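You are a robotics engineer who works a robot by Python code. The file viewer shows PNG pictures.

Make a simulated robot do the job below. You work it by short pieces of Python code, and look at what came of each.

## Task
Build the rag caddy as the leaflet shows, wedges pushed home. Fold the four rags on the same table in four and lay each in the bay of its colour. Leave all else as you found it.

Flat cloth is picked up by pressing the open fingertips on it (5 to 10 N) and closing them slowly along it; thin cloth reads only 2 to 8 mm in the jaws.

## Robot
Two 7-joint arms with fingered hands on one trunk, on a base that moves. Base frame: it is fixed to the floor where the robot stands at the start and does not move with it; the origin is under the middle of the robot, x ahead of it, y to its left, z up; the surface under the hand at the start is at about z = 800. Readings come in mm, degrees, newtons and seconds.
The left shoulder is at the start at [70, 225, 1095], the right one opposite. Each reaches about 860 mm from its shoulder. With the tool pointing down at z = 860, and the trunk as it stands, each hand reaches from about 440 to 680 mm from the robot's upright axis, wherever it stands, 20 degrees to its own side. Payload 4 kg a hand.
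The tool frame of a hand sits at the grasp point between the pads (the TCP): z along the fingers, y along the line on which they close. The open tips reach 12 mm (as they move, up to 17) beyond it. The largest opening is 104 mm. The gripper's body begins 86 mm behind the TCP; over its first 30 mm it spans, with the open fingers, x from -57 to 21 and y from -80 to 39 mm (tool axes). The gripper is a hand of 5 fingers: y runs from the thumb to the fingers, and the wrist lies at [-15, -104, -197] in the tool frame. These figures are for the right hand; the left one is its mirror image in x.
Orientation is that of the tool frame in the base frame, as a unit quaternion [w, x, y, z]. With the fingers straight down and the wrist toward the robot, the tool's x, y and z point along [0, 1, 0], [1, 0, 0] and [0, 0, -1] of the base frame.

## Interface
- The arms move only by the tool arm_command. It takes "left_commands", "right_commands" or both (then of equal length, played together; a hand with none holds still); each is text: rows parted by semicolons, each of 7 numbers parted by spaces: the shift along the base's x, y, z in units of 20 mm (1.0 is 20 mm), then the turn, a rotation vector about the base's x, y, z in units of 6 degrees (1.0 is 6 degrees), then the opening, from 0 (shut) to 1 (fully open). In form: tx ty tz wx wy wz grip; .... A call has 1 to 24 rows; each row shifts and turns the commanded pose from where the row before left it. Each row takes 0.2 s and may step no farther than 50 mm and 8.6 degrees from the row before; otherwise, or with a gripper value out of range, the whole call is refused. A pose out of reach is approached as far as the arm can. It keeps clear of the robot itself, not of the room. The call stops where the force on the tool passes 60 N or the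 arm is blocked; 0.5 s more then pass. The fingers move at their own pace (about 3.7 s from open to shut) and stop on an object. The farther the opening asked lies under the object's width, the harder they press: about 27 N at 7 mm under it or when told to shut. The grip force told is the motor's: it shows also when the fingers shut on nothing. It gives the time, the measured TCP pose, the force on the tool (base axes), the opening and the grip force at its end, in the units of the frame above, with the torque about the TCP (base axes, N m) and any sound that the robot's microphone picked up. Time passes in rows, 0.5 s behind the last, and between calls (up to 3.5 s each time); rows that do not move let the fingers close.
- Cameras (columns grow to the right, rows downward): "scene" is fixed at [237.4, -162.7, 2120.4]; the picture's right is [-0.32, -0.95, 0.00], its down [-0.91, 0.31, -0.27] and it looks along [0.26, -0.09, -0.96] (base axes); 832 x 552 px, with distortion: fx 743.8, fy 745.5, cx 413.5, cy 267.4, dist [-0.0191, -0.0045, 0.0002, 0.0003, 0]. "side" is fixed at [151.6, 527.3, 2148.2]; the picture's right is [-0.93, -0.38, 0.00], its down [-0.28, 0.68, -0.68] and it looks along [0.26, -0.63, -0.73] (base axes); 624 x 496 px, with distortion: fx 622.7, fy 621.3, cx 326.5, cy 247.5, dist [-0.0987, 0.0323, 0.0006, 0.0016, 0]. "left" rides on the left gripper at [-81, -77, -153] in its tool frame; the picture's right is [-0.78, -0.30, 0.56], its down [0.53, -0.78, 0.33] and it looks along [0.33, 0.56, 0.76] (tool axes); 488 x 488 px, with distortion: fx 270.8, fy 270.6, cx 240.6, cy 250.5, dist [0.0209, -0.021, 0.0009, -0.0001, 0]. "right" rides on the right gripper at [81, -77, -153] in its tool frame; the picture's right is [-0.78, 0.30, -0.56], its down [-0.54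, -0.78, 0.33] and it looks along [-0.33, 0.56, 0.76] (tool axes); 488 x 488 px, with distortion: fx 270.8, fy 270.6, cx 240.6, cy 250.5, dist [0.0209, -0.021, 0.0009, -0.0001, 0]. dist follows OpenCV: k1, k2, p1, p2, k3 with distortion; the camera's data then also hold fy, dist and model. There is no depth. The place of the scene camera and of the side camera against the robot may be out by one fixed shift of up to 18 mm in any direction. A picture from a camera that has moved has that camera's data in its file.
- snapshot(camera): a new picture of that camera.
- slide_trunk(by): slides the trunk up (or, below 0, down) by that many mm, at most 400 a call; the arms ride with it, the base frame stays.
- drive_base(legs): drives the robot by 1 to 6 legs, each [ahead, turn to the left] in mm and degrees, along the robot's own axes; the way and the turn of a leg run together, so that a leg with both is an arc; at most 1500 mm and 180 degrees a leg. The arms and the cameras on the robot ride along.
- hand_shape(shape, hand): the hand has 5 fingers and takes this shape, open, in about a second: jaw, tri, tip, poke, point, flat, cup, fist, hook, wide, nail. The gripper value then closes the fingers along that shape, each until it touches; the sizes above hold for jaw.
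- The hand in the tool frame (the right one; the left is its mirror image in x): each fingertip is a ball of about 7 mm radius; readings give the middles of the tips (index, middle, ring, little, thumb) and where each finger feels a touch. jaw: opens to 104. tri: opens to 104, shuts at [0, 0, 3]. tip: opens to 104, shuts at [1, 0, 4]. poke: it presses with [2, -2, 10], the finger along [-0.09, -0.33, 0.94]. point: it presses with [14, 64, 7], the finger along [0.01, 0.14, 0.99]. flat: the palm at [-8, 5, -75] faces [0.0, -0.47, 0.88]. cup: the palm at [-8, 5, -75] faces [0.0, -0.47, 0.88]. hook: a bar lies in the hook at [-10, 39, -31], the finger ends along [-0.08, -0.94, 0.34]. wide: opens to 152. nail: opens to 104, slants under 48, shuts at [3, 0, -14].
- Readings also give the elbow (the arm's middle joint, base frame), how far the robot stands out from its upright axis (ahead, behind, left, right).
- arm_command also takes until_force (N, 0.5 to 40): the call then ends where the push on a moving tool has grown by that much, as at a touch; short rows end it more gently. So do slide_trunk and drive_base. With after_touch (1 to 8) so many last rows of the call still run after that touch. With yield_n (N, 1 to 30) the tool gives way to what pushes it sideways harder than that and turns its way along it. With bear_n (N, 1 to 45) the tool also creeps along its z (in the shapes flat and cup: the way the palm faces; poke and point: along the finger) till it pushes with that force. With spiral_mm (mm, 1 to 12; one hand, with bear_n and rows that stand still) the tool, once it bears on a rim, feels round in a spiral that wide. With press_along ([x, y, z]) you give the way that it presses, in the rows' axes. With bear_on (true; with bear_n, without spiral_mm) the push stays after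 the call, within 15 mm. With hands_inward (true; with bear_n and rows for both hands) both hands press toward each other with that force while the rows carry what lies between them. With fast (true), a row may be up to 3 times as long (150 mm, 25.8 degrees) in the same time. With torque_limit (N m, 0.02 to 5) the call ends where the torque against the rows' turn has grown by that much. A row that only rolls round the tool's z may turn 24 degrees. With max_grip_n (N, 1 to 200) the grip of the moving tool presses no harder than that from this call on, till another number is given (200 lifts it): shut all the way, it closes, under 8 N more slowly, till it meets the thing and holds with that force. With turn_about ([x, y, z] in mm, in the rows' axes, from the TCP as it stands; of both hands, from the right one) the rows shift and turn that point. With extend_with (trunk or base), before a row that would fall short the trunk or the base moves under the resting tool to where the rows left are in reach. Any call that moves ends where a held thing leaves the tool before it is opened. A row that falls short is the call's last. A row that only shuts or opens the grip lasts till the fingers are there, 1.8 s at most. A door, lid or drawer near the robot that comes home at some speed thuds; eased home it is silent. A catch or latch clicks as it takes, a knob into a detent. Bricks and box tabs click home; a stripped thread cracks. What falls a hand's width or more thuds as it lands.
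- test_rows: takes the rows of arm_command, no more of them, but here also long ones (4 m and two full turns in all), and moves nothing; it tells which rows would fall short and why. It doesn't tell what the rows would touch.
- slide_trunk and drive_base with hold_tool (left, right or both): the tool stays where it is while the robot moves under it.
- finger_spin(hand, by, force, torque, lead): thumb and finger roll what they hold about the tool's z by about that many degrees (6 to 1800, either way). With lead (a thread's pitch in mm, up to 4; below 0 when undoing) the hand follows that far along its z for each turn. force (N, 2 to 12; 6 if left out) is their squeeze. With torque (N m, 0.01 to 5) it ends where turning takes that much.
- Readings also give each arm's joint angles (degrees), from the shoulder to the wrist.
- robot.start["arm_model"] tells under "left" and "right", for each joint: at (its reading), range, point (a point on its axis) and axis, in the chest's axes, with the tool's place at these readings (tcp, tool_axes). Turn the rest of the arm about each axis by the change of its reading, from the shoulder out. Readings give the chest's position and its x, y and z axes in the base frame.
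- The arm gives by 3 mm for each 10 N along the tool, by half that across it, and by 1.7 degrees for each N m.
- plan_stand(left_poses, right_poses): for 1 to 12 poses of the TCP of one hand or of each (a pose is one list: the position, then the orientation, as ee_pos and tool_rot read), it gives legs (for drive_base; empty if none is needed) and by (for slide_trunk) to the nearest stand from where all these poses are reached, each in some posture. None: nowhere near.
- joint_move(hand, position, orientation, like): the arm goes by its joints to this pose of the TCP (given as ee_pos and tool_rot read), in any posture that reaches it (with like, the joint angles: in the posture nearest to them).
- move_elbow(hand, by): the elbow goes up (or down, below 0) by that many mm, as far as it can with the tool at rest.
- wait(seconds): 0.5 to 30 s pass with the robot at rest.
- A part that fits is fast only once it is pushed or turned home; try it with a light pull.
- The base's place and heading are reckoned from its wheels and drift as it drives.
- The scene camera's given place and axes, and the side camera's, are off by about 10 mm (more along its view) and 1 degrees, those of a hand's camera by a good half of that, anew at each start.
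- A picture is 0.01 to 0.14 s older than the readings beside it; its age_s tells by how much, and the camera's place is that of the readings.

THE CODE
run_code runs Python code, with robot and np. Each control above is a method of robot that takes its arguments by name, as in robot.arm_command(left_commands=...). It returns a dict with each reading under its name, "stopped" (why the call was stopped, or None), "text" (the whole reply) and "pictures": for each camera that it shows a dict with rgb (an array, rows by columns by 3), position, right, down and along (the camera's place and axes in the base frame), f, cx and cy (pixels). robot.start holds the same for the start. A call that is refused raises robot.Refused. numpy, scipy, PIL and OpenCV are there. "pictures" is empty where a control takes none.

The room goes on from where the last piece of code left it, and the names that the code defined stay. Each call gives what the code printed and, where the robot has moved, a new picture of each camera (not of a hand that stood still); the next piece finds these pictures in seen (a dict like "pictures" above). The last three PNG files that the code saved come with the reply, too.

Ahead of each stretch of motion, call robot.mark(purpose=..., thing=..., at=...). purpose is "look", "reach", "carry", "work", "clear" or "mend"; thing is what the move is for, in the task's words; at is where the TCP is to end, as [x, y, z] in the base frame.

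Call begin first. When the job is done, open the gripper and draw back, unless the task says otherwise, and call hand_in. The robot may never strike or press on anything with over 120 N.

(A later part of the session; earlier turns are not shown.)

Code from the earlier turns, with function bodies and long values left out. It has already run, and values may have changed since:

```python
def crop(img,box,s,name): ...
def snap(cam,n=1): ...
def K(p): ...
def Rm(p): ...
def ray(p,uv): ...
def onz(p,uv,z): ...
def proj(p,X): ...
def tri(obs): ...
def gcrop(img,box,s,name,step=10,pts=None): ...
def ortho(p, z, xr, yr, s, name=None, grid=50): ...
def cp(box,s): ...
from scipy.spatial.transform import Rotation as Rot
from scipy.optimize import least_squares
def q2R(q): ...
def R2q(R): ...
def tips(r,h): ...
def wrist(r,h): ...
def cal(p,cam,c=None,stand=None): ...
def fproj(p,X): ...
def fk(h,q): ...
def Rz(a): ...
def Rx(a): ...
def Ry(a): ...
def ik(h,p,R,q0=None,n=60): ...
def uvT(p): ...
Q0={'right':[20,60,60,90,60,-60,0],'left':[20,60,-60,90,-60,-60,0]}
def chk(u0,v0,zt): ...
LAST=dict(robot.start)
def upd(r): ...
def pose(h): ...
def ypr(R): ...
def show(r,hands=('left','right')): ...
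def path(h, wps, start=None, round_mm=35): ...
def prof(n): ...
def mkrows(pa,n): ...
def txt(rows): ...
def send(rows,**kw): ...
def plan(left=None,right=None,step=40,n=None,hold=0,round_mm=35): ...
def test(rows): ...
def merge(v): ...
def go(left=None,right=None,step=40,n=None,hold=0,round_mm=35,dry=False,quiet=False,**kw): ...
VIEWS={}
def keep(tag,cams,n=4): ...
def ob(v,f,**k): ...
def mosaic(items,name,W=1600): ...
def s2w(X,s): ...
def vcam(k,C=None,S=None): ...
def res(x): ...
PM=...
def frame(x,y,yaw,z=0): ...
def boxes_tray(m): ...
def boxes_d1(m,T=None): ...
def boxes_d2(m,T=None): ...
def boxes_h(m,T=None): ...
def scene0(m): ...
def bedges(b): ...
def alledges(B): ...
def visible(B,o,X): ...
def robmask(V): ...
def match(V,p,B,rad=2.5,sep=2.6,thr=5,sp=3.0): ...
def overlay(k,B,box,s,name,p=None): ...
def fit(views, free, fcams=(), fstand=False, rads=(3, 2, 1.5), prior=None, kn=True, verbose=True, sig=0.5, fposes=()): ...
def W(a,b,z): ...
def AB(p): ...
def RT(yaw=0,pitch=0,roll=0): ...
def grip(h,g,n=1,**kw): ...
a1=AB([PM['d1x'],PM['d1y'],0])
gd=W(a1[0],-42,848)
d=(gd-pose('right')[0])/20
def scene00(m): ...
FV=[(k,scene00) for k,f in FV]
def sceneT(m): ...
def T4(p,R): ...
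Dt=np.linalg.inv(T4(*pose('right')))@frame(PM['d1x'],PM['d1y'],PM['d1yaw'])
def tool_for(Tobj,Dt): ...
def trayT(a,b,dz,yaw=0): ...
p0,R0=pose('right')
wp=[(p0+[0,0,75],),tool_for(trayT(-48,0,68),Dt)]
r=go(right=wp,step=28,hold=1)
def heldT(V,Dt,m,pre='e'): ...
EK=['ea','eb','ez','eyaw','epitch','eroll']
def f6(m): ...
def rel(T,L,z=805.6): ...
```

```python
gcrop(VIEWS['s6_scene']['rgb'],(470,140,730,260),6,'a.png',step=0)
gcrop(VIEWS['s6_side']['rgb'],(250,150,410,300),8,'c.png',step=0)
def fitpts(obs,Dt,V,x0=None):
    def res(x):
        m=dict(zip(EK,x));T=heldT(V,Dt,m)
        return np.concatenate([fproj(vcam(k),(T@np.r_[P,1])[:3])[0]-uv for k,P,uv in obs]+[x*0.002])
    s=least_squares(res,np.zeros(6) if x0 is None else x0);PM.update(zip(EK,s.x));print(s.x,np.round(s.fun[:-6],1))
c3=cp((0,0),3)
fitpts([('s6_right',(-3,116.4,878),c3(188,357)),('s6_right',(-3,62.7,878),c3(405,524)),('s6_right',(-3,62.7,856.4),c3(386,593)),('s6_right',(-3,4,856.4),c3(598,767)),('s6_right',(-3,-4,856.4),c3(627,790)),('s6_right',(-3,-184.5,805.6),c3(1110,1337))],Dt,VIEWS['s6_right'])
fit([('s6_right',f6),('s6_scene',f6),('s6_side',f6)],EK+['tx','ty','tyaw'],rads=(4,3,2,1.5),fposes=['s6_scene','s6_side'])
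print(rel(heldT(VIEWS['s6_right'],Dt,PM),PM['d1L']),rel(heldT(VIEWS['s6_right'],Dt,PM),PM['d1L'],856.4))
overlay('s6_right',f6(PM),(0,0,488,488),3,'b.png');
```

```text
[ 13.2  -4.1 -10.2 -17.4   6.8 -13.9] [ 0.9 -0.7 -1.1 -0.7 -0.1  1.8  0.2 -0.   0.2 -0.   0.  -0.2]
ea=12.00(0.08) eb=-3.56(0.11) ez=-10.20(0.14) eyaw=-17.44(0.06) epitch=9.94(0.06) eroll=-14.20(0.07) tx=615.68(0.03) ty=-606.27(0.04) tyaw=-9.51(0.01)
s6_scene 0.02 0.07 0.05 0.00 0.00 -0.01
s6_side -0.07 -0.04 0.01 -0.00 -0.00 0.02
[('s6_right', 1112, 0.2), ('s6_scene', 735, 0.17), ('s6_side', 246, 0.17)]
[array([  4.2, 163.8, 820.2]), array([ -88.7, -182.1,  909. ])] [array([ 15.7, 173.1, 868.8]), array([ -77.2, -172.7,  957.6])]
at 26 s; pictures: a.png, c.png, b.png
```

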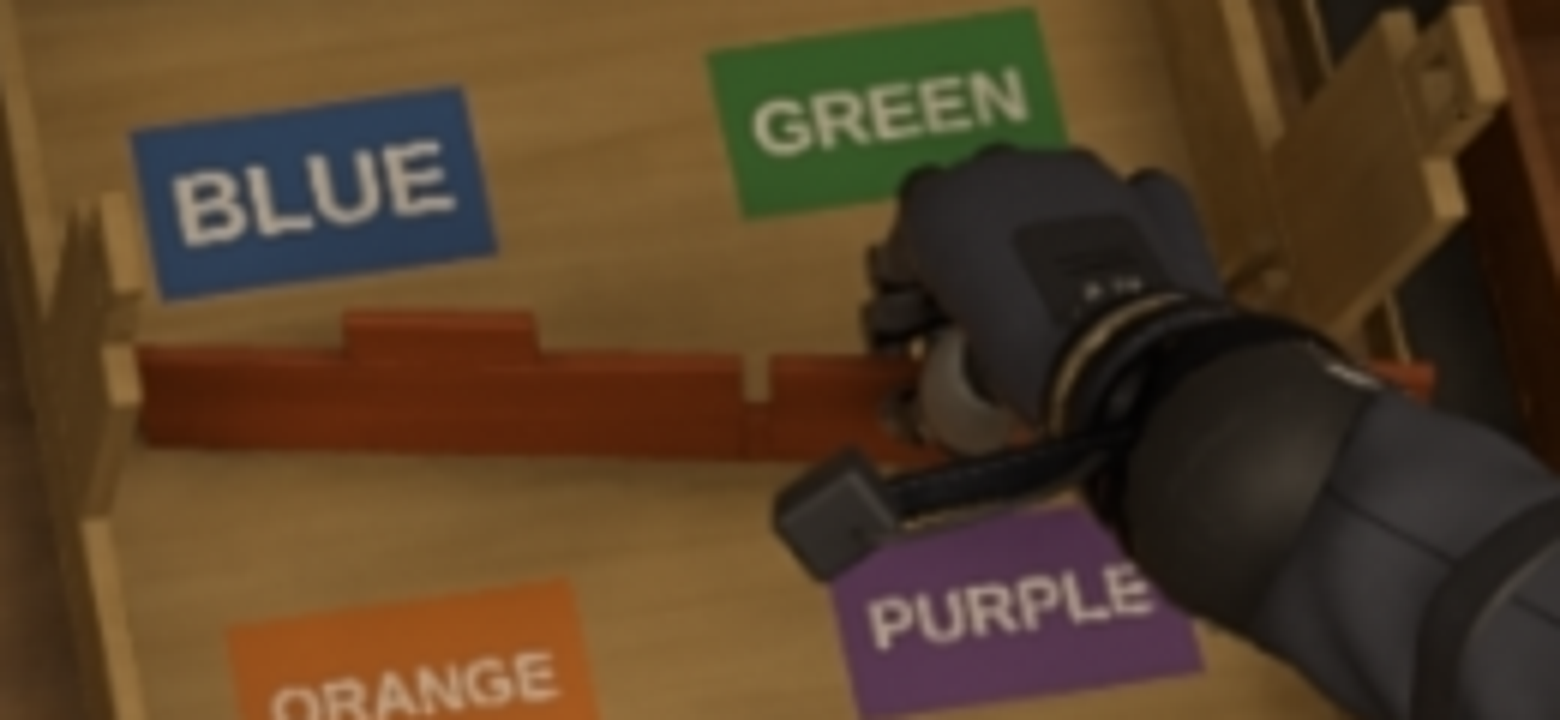

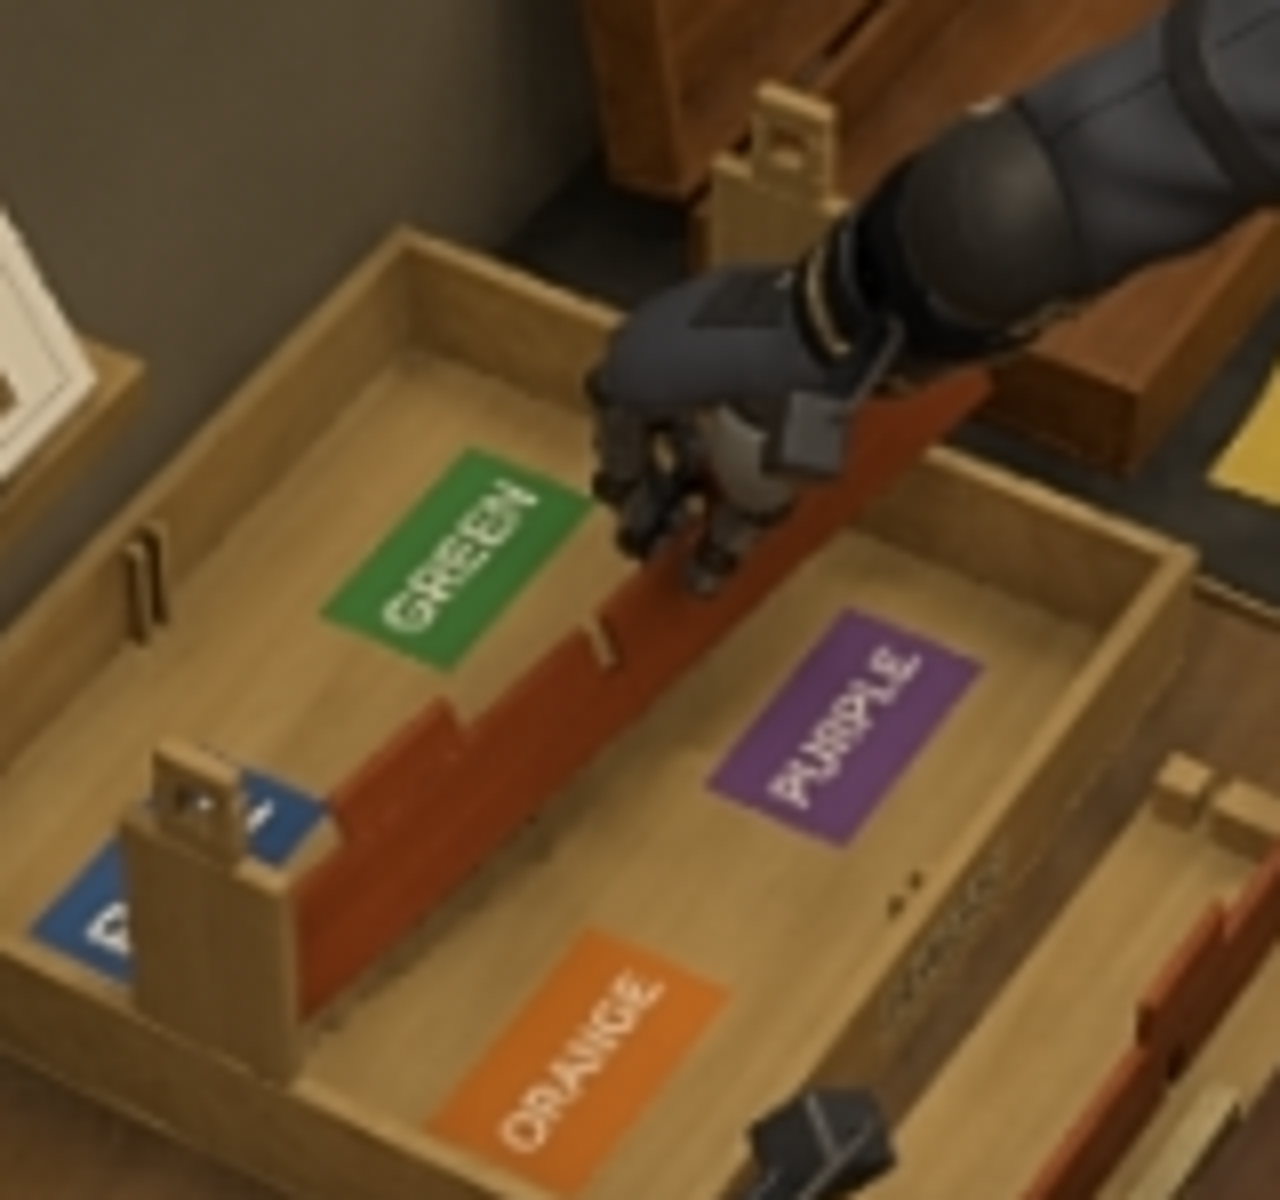

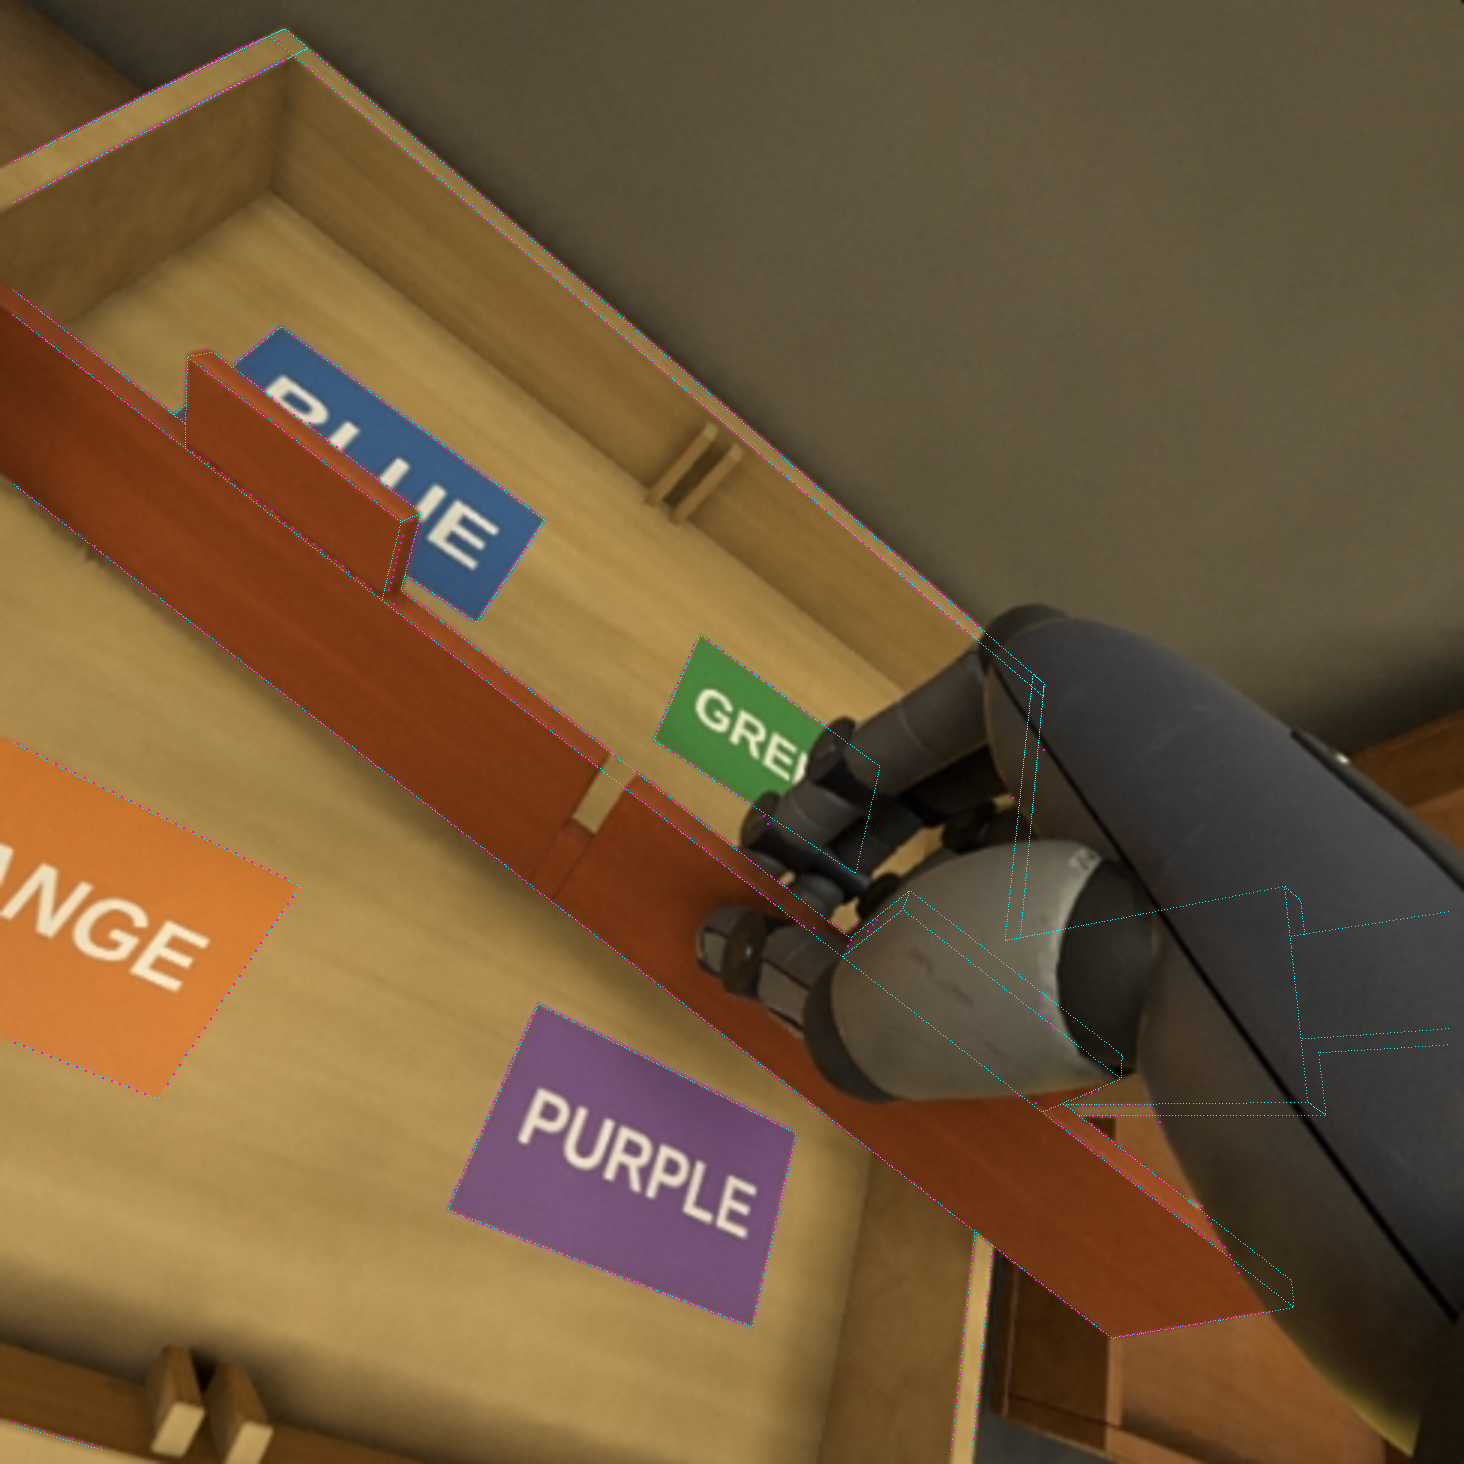

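```python
def newDt(V,Dt):
    rd=V['read'];Tt=T4(np.array(rd['right_ee_pos']),q2R(rd['right_tool_rot']))
    D=np.linalg.inv(Tt)@heldT(V,Dt,PM); PM.update({k:0. for k in EK}); return D
Dt6=newDt(VIEWS['s6_right'],Dt)
def chest(): return np.array(LAST['chest position']),np.array(LAST['chest axes']).T
def ikw(h,p,R,q0=None,dz=0,dx=0,n=60):
    c,C=chest(); c=c+[0,0,dz]+C[:,0]*dx
    q,e,a,mg,el=ik(h,C.T@(np.array(p)-c),C.T@R,LAST[h+'_joint angles'] if q0 is None else q0,n)
    return q,e,a,mg,C@el+c
for a,b,z in [(-50,-5,72),(0,0,62),(0,0,0)]:
    p,R=tool_for(trayT(a,b,z),Dt6); print(AB(p),ypr(R))
    for dz in (0,-120,-200):
        q,e,an,mg,el=ikw('right',p,R,dz=dz); print('   ',dz,np.round(q),round(e,1),round(an,1),round(mg),np.round(el))
    q,e,an,mg,el=ikw('right',p,R,Q0['right']); print('   normal',np.round(q),round(e,1),round(an,1),round(mg),np.round(el))
go(right=[tool_for(trayT(-50,-5,72),Dt6),tool_for(trayT(0,0,62),Dt6),tool_for(trayT(0,0,0),Dt6)],step=20,dry=True)
keep('s6b',['right'])
print(np.abs(VIEWS['s6b_right']['rgb'].astype(int)-VIEWS['s6_right']['rgb']).mean())
def f6b(m): return boxes_tray(m)+boxes_d1(m,heldT(VIEWS['s6_right'],Dt6,m))
fit([('s6b_right',f6b)],EK,rads=(3,2,1.5)); PM.update({k:0. for k in EK})
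```

```text
[-52.4 -49.3 919.3] [  5.2 -13.5  10.9]
    0 [-66. 140.  20.  81.  67.  14.  63.] 13.9 1.2 0 [ 192. -699. 1303.]
    -120 [-59. 126.  41.  86. 130. -18. -10.] 0.0 0.0 7 [ 125. -737. 1188.]
    -200 [-52. 126.  44.  85. 127. -29.  -4.] 0.0 0.0 14 [ 110. -734. 1131.]
   normal [ 33.  33. -10.  81.  58. -63. -13.] 0.0 0.0 52 [ 123. -654.  992.]
[ -2.4 -44.3 909.3] [  5.2 -13.5  10.9]
    0 [-66. 147.  21.  68.  56.  18.  79.] 92.8 7.6 0 [ 218. -673. 1312.]
    -120 [-66. 134.  46.  73. 143. -21. -21.] 21.6 1.9 0 [ 169. -716. 1180.]
    -200 [-61. 133.  50.  72. 134. -30. -12.] 0.0 0.0 5 [ 158. -716. 1118.]
   normal [ 42.  29. -14.  66.  58. -59. -19.] 0.0 0.0 52 [ 170. -640. 1010.]
[ -2.4 -44.3 847.3] [  5.2 -13.5  10.9]
    0 [-66. 147.  16.  66.  79.  23.  60.] 171.9 14.3 0 [ 219. -672. 1312.]
    -120 [-66. 134.  44.  73. 153. -15. -33.] 94.6 8.0 0 [ 171. -714. 1181.]
    -200 [-66. 133.  47.  73. 139. -23. -18.] 6.2 0.5 0 [ 167. -717. 1100.]
   normal [ 39.  23.  -9.  59.  56. -55. -29.] 0.0 0.0 46 [ 172. -615.  991.]
14 rows: right hand would fall short: row 8, 9, 10, 11, 12, 13, 14 (row 8: joint 1, 2 at its end (1 is at the shoulder); short by 5.0 mm and 0.0 degrees; another posture of the arm reaches the last pose; with extend_with the robot looks for a place from which the rows are in reach)
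right fingertips at the last pose, as now bent (base frame): [[616.0, -643.0, 846.0], [614.0, -659.0, 844.0], [611.0, -677.0, 844.0], [612.0, -693.0, 853.0], [600.0, -647.0, 845.0]]
1.060551599032518
ea=-0.10(0.09) eb=-0.13(0.11) ez=0.11(0.11) eyaw=0.05(0.04) epitch=-0.04(0.06) eroll=0.06(0.05)
[('s6b_right', 1112, 0.2)]
at 26 s; pictures: scene, side
```

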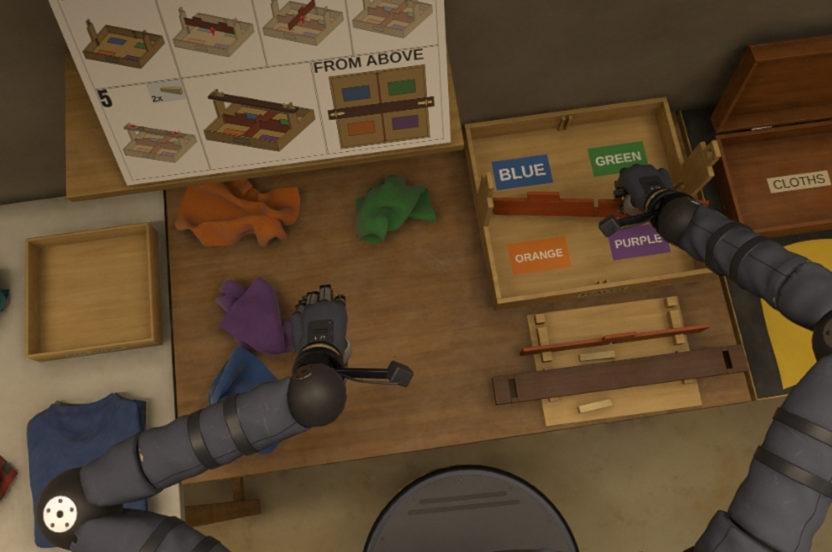

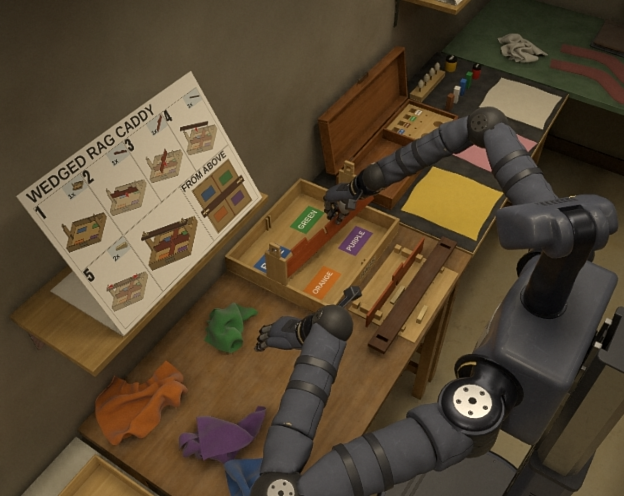

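```python
for dz in (-200,-240,-280):
    q=np.array(LAST['right_joint angles']);p,R=pose('right')
    for d in np.linspace(0,dz,6)[1:]: q,e,an,mg,el=ikw('right',p,R,q,dz=d,n=25)
    print(dz,'now',np.round(q),round(mg))
    for a,b,z in [(-50,-5,72),(0,0,62),(0,0,-5)]:
        p,R=tool_for(trayT(a,b,z),Dt6); q,e,an,mg,el=ikw('right',p,R,q,dz=dz); print('   ',np.round(q),round(e,1),round(an,1),round(mg),np.round(el))
    q,e,an,mg,el=ikw('left',*pose('left'),dz=dz); print('   left',np.round(q),round(e,1),round(an,1),round(mg),np.round(el))
# excursion of a straight joint-space change of posture
qa=np.array(LAST['right_joint angles']);qb=ikw('right',*pose('right'),Q0['right'])[0];c,C=chest()
for s in np.linspace(0,1,7):
    t,R,_,_=fk('right',qa*(1-s)+qb*s);print(np.round(AB(C@t+c)),ypr(C@R))
```

```text
-200 now [-51. 138.  44.  83. 100. -45.  34.] 9
    [-52. 126.  44.  85. 127. -29.  -4.] 0.0 0.0 14 [ 110. -734. 1131.]
    [-61. 133.  50.  72. 134. -30. -12.] 0.0 0.0 5 [ 158. -716. 1118.]
    [-66. 134.  47.  73. 140. -22. -19.] 10.2 0.9 0 [ 168. -717. 1100.]
   left [131.  55. -91. 119.  93. -91.  64.] 0.0 0.0 24 [ 303.  214. 1151.]
-240 now [-49. 138.  48.  81. 103. -51.  30.] 9
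    [-49. 126.  47.  83. 126. -34.  -3.] 0.0 0.0 17 [ 106. -732. 1100.]
    [-59. 133.  52.  70. 133. -36. -10.] 0.0 0.0 7 [ 155. -713. 1090.]
    [-63. 133.  49.  73. 136. -27. -14.] 0.0 0.0 3 [ 162. -717. 1069.]
   left [136.  52. -91. 113.  97. -93.  61.] 0.0 0.0 22 [ 298.  206. 1131.]
-280 now [-48. 139.  52.  77. 104. -56.  27.] 8
    [-48. 127.  51.  80. 126. -40.  -2.] 0.0 0.0 18 [ 105. -729. 1068.]
    [-57. 134.  56.  67. 131. -41.  -8.] 0.0 0.0 9 [ 155. -709. 1059.]
    [-60. 133.  51.  72. 134. -32. -11.] 0.0 0.0 6 [ 157. -715. 1042.]
   left [140.  49. -91. 106. 100. -96.  57.] 0.0 0.0 19 [ 293.  195. 1111.]
[-46. -42. 916.] [-9.6 -0.4 -0.2]
[ -82. -267. 1018.] [-24.2  -8.8 -11.3]
[-180. -404. 1032.] [-37.5 -10.6 -13.4]
[-246. -434.  964.] [-44.7  -6.  -10.1]
[-229. -365.  878.] [-41.8   0.7  -4.6]
[-142. -223.  851.] [-28.8   3.5   0.5]
[-46. -42. 916.] [-9.7 -0.4 -0. ]
at 26 s; pictures: none, as the robot has not moved
```

```python
robot.mark(purpose='mend',thing='long divider',at=list(tool_for(trayT(-50,-5,72),Dt6)[0]))
r=upd(robot.slide_trunk(by=-260,hold_tool='both')); show(r); print(r['chest position'],r['right_fingertips'])
go(right=[tool_for(trayT(-50,-5,72),Dt6),tool_for(trayT(0,0,62),Dt6),tool_for(trayT(0,0,-3),Dt6)],step=20,dry=True)
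```

```text
t 30.1 stopped: None
  left [461.2, -111.2, 1050.3] ypr [-12.3   0.1   0.1] F [0.6, 0.3, -0.6] M [0.01, 0.09, -0.13] w 103.7 gf 0.1 q [ 116.   48.  -64.  110.   89. -110.   60.] el [348.0, 178.0, 1068.0]
  right [563.5, -640.2, 916.6] ypr [-9.7 -0.1 -0.1] F [-1.1, -0.3, 0.4] M [-0.05, 0.02, -0.01] w 0.0 gf 27.3 q [-44. 142.  41.  78. 112. -49.  26.] el [150.0, -674.9, 1139.0]
  > right_touch: [[6.2, 5.0, 4.9], [-9.5, 0.8, 3.5], [-26.5, -3.4, -1.1], -, [0.1, -3.9, 2.6]]
[-20.4, -209.8, 956.1] [[5.1, 8.8, 4.0], [-11.2, 6.1, 3.8], [-27.1, 2.1, -0.9], [-41.8, 2.6, -13.0], [1.1, -6.7, 1.9]]
14 rows: every row is in reach
right fingertips at the last pose, as now bent (base frame): [[614.0, -643.0, 843.0], [614.0, -658.0, 839.0], [611.0, -676.0, 840.0], [611.0, -693.0, 849.0], [599.0, -649.0, 840.0]]
at 30 s; pictures: scene, side
```

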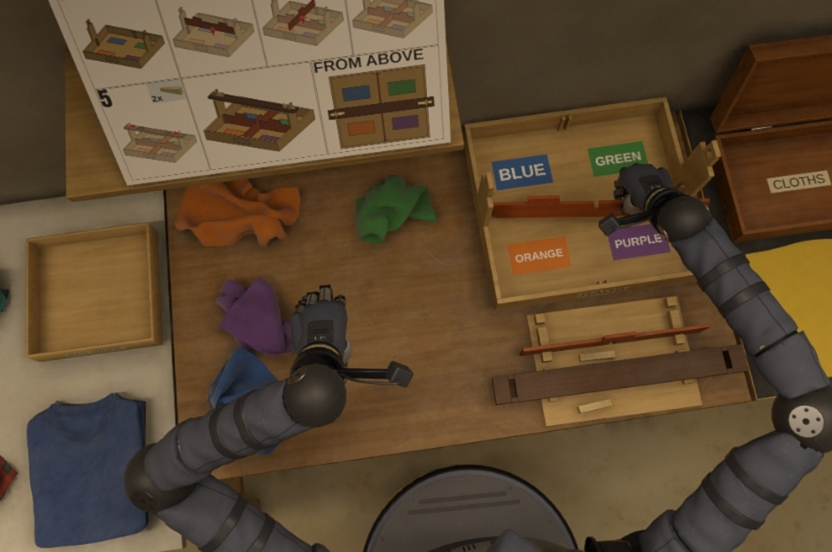

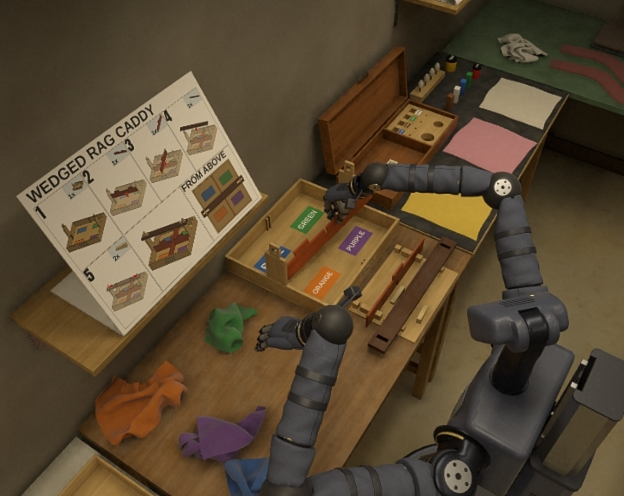

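```python
def measure(tag,bx,D,L,extra=lambda m:[],cams=('right','scene','side'),rads=(5,4,3,2,1.5),tray=True,z=805.6):
    keep(tag,cams); V=VIEWS[tag+'_right']; PM.update({k:0. for k in EK})
    f=lambda m: boxes_tray(m)+extra(m)+bx(m,heldT(V,D,m))
    fit([(tag+'_'+c,f) for c in cams],EK+(['tx','ty','tyaw'] if tray else []),rads=rads,fposes=[tag+'_'+c for c in cams if c!='right'])
    T=heldT(V,D,PM); print('ends',rel(T,L,z),'ypr',Rot.from_matrix(Rz(-PM['tyaw'])@T[:3,:3]).as_euler('ZYX',degrees=True))
    overlay(tag+'_right',f(PM),(0,0,488,488),2.5,'b.png')
    return newDt(V,D)
Dt7=measure('s7',boxes_d1,Dt6,PM['d1L'],rads=(8,6,4,3,2,1.5))
```

```text
ea=-1.67(0.14) eb=-2.50(0.16) ez=1.30(0.19) eyaw=4.64(0.08) epitch=-1.91(0.08) eroll=4.04(0.11) tx=615.89(0.04) ty=-606.30(0.04) tyaw=-9.52(0.02)
s7_scene 0.02 -0.16 0.06 0.00 0.00 -0.01
s7_side -0.09 -0.07 0.03 0.00 -0.01 0.03
[('s7_right', 903, 0.23), ('s7_scene', 725, 0.2), ('s7_side', 248, 0.19)]
ends [array([ -8.5, 170. , 837.7]), array([ -77.5, -187.7,  896.6])] ypr [-12.4   9.1  -9.3]
at 30 s; pictures: b.png
```

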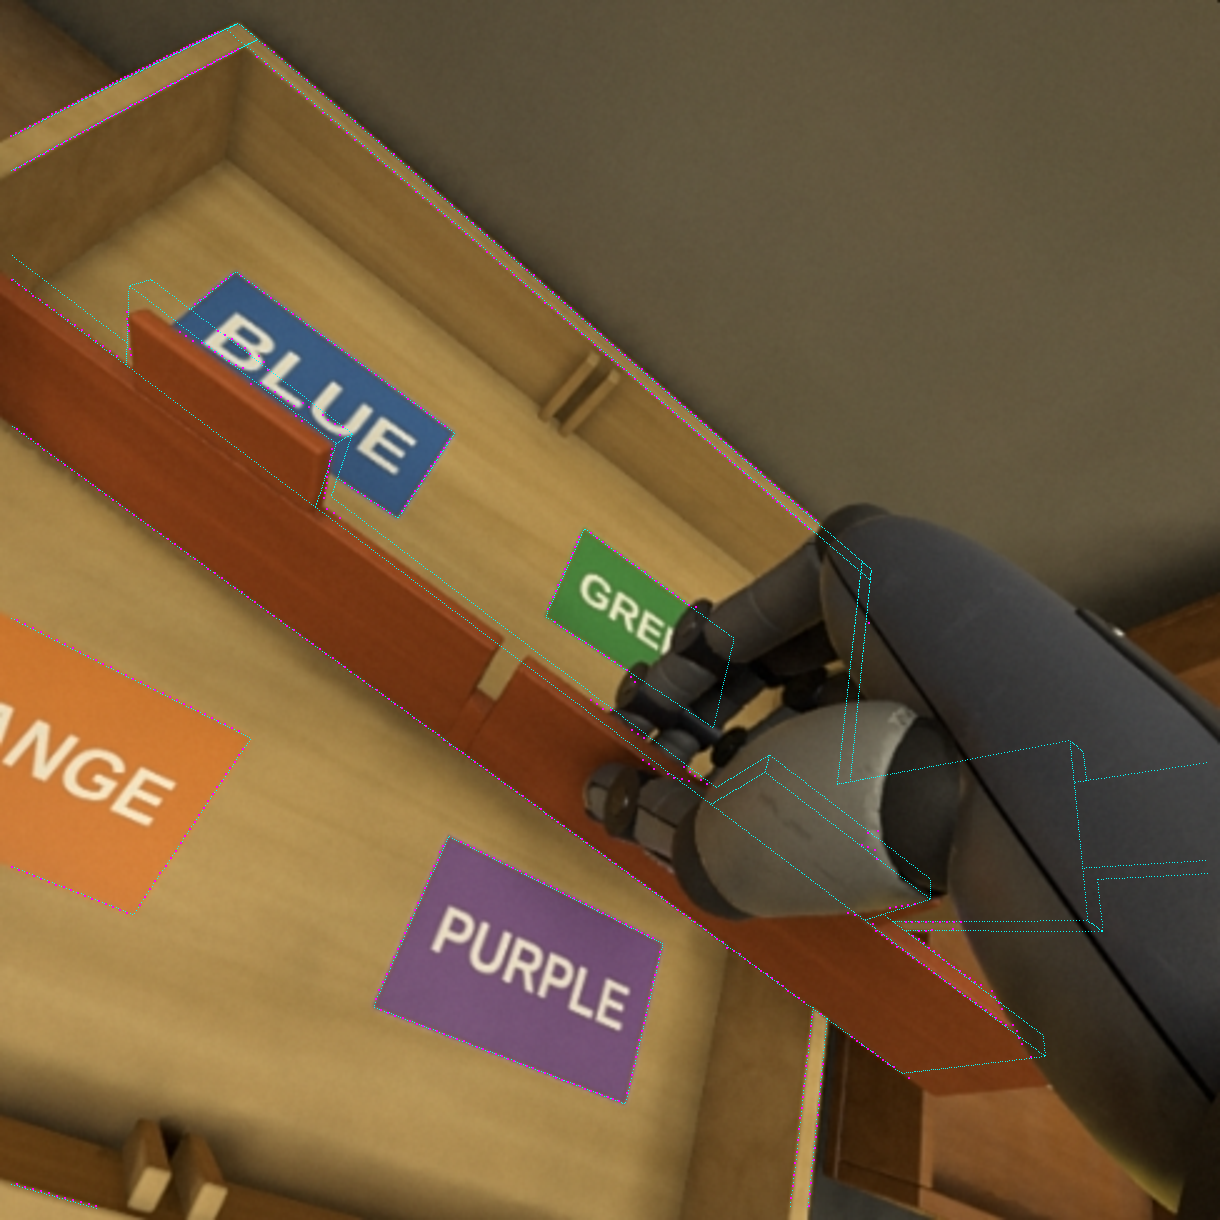

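```python
def refit(tag,bx,D,L,pts=None,extra=lambda m:[],cams=('right','scene','side'),rads=(3,2,1.5),tray=True,z=805.6):
    V=VIEWS[tag+'_right']; PM.update({k:0. for k in EK})
    if pts: fitpts(pts,D,V)
    f=lambda m: boxes_tray(m)+extra(m)+bx(m,heldT(V,D,m))
    fit([(tag+'_'+c,f) for c in cams],EK+(['tx','ty','tyaw'] if tray else []),rads=rads,fposes=[tag+'_'+c for c in cams if c!='right'])
    T=heldT(V,D,PM); print('ends',rel(T,L,z),'ypr',Rot.from_matrix(Rz(-PM['tyaw'])@T[:3,:3]).as_euler('ZYX',degrees=True))
    overlay(tag+'_right',f(PM),(0,0,488,488),2.5,'b.png')
    return newDt(V,D)
c25=cp((0,0),2.5)
def d1pts(k,*xy): return [(k,P,c25(*u)) for P,u in zip([(-3,116.4,878),(-3,62.7,878),(-3,62.7,856.4),(-3,4,856.4),(-3,-4,856.4),(-3,-184.5,805.6)],xy)]
Dt7=refit('s7',boxes_d1,Dt6,PM['d1L'],d1pts('s7_right',(131,316),(322,454),(311,510),(495,648),(520,666),(936,1094)))
```

```text
[ 0.3 -1.1 -0.9  1.4 -5.5 -0.7] [ 0.9 -0.4 -1.2 -1.1 -0.1  1.4  0.2  0.2  0.2  0.3  0.  -0.3]
ea=-1.23(0.11) eb=-1.05(0.14) ez=-1.35(0.14) eyaw=1.70(0.05) epitch=-4.31(0.06) eroll=-0.76(0.07) tx=615.86(0.04) ty=-606.30(0.04) tyaw=-9.51(0.02)
s7_scene 0.03 0.05 0.13 0.01 0.00 -0.02
s7_side -0.09 -0.07 -0.00 0.00 -0.01 0.02
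[('s7_right', 1104, 0.21), ('s7_scene', 734, 0.16), ('s7_side', 248, 0.17)]
ends [array([ -1.4, 163.1, 818.4]), array([ -82.7, -184.8,  910.7])] ypr [-14.7   6.1 -14.6]
at 30 s; pictures: b.png
```

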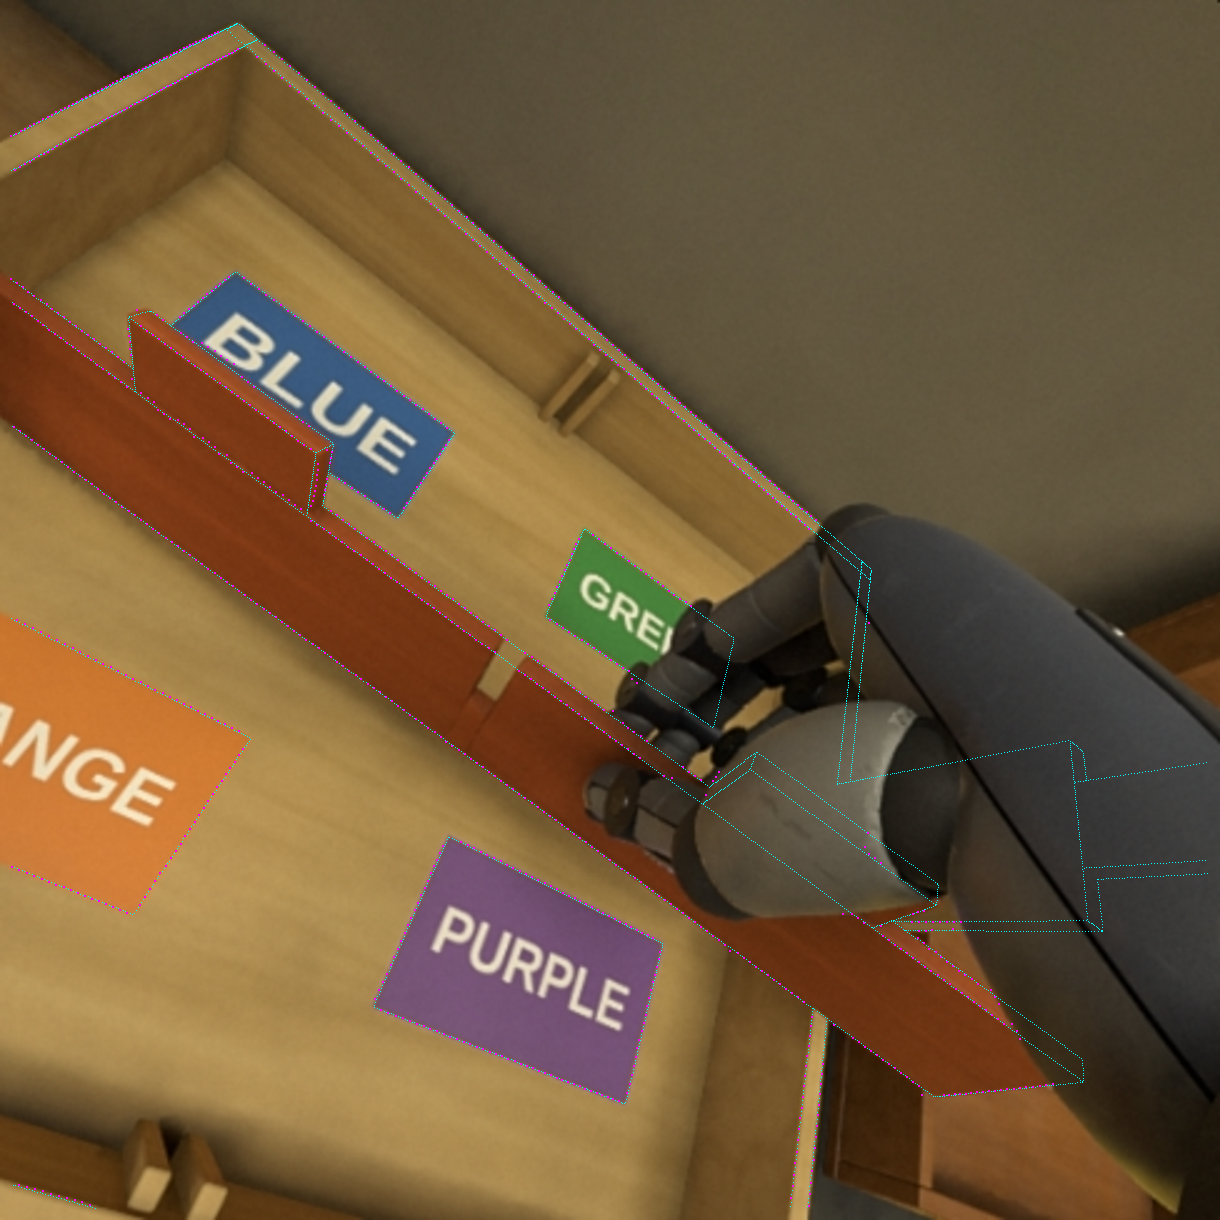

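```python
r=go(right=[tool_for(trayT(-46,-4,70),Dt7)],step=14,hold=2); print(r['right_fingertips'])
Dt8=measure('s8',boxes_d1,Dt7,PM['d1L'])
```

```text
t 32.6 stopped: None
  right [561.1, -645.7, 918.0] ypr [ 3.4 -9.4 12.7] F [-0.9, -1.1, -0.2] M [0.16, 0.16, -0.03] w 0.4 gf 26.7 q [-52. 128.  54.  78. 124. -43.   1.] el [120.0, -726.0, 1080.0]
  > left_mean force: [0.15, 0.47, -0.19]
  > right_mean force: [-0.48, -1.07, -0.27]
  > right_touch: [[6.0, 4.5, 4.1], [-8.8, 1.0, 3.4], [-25.4, -3.3, -1.4], -, [-0.4, -3.0, 2.9]]
  > right joints allow a turn about the tool's z of: [90.0, -50.0]
[[5.1, 8.8, 4.0], [-10.0, 6.1, 2.7], [-27.1, 2.1, -0.9], [-41.8, 2.6, -13.0], [1.1, -6.7, 1.9]]
ea=0.39(0.10) eb=-0.14(0.13) ez=-0.21(0.15) eyaw=-0.59(0.05) epitch=-0.41(0.06) eroll=-0.62(0.07) tx=616.18(0.03) ty=-605.89(0.04) tyaw=-9.50(0.02)
s8_scene -0.00 0.13 0.11 0.02 -0.02 -0.02
s8_side -0.12 -0.04 0.01 -0.00 -0.02 0.02
[('s8_right', 1020, 0.22), ('s8_scene', 791, 0.16), ('s8_side', 254, 0.16)]
ends [array([-44.3, 179. , 873.2]), array([ -47.3, -189.9,  877.1])] ypr [-0.5 -0.4 -0.6]
at 33 s; pictures: scene, right, side, b.png
```

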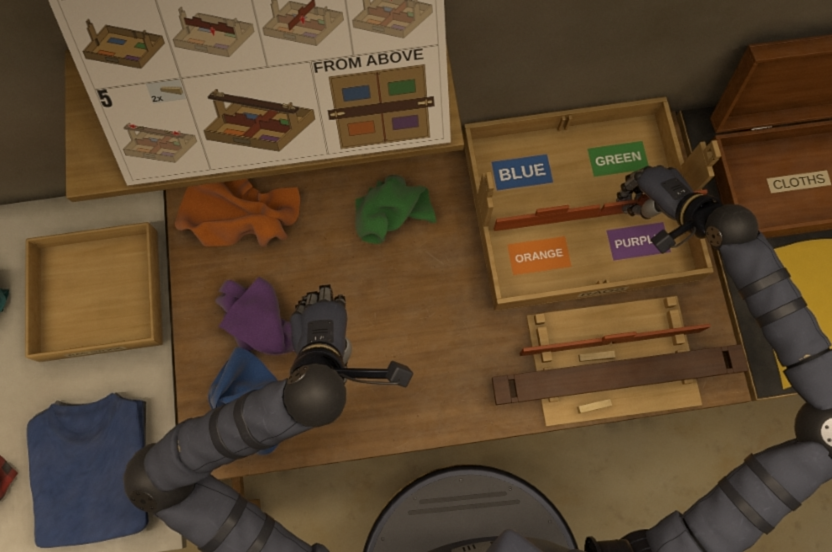

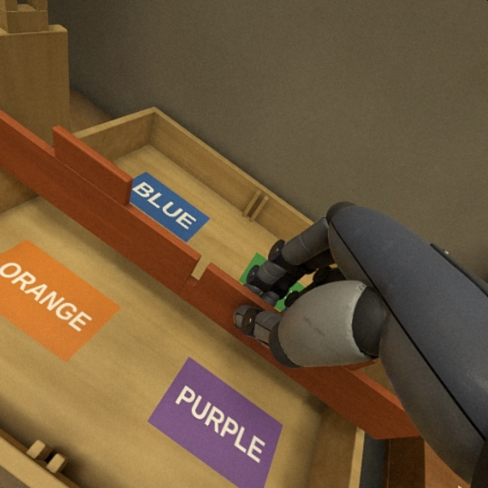

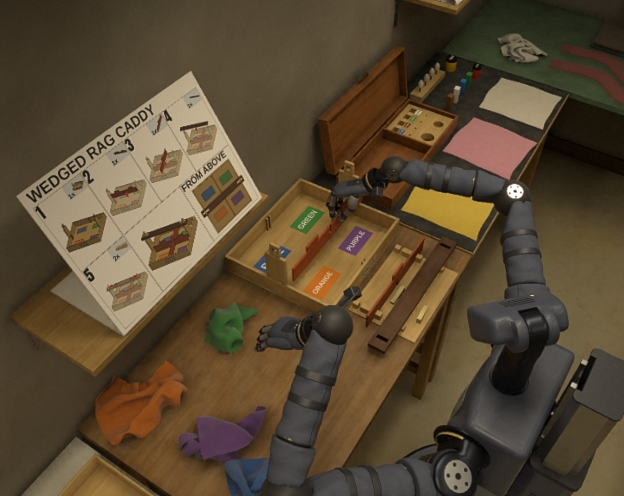

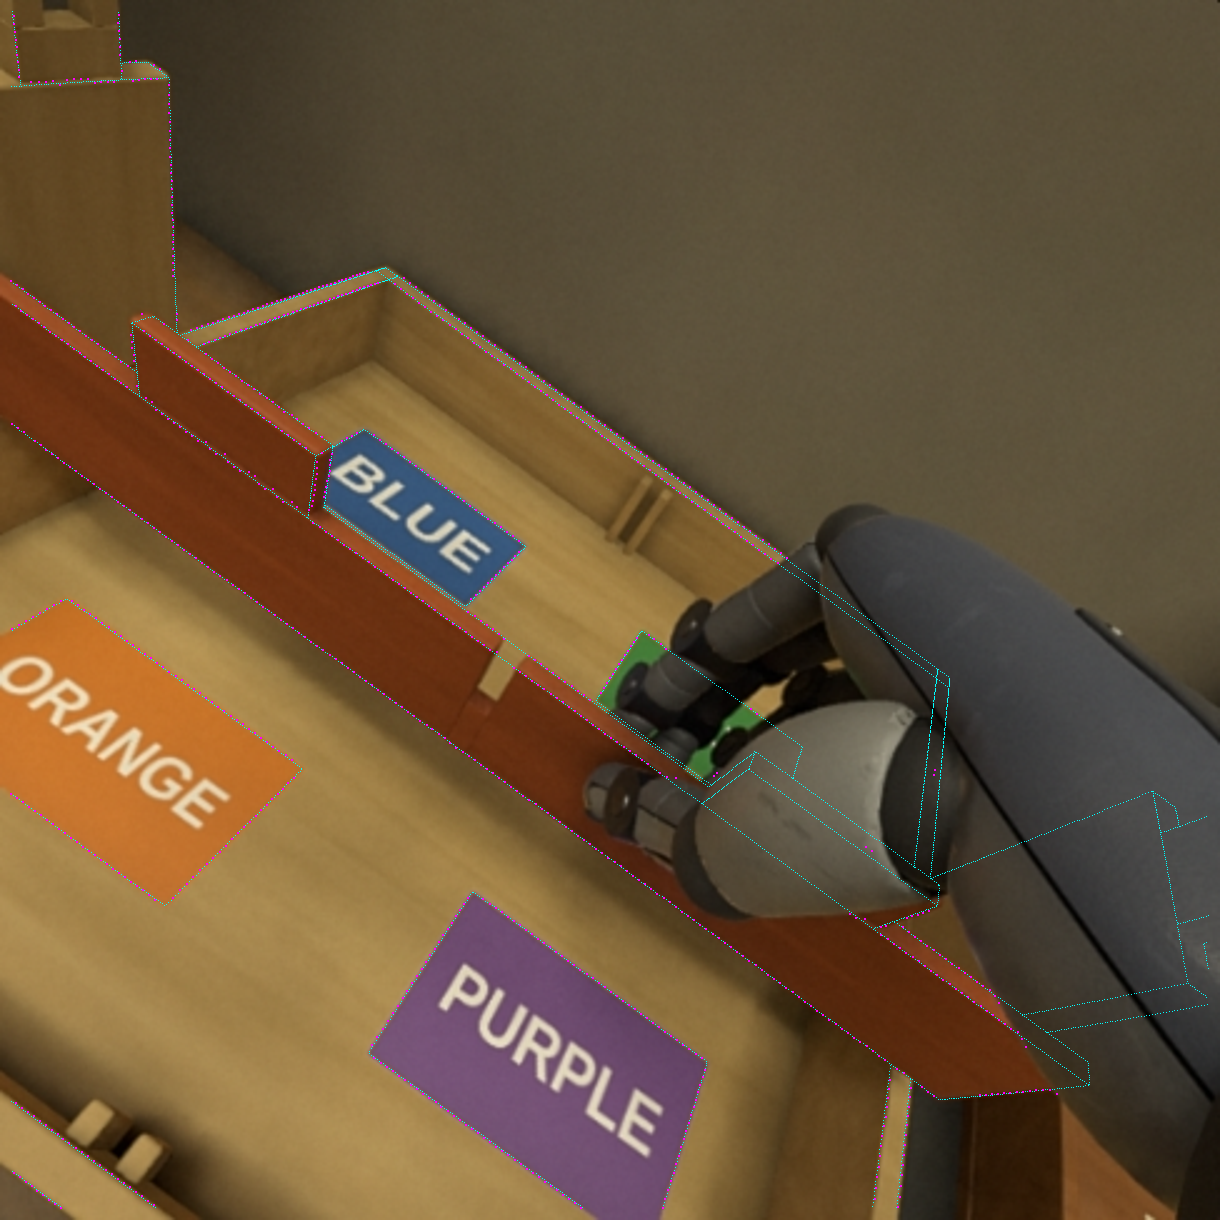

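```python
robot.mark(purpose='carry',thing='long divider',at=list(tool_for(trayT(0,0,0),Dt8)[0]))
r=go(right=[tool_for(trayT(-42,0,66),Dt8),tool_for(trayT(0,0,57),Dt8)],step=8,hold=2,round_mm=6); print(r['right_fingertips'])
Dt9=measure('s9',boxes_d1,Dt8,PM['d1L'])
gcrop(VIEWS['s9_scene']['rgb'],(470,140,730,260),6,'a.png',step=0);
```

```text
t 34.7 stopped: None
  right [607.6, -648.0, 904.5] ypr [ 3.7 -9.5 13.1] F [-2.9, -1.2, -2.0] M [0.09, -0.29, -0.1] w 0.0 gf 26.8 q [-61. 135.  58.  65. 130. -44.  -6.] el [167.0, -707.0, 1067.0]
  > left_mean force: [0.1, 0.82, -0.17]
  > right_mean force: [-2.7, -1.33, -1.82]
  > right_touch: [[4.7, 4.9, 3.4], [-8.1, 1.1, 2.9], [-25.5, -1.4, -2.7], -, [0.0, -2.9, 2.5]]
  > right joints allow a turn about the tool's z of: [70.0, -30.0]
[[5.1, 8.8, 4.0], [-10.1, 6.5, 4.0], [-27.1, 3.1, -1.7], [-41.8, 2.6, -13.0], [1.1, -6.7, 1.9]]
ea=-0.97(0.11) eb=-3.28(0.14) ez=1.85(0.18) eyaw=2.96(0.08) epitch=0.22(0.07) eroll=2.75(0.13) tx=616.12(0.04) ty=-605.85(0.05) tyaw=-9.50(0.02)
s9_scene 0.00 0.01 0.09 0.01 -0.02 -0.02
s9_side -0.08 -0.00 -0.03 -0.00 -0.02 0.01
[('s9_right', 674, 0.25), ('s9_scene', 770, 0.21), ('s9_side', 227, 0.17)]
ends [array([-10.5, 182.5, 872.2]), array([   8.5, -185.7,  855.5])] ypr [ 2.9 -0.2  2.6]
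at 35 s; pictures: scene, right, side, b.png, a.png
```

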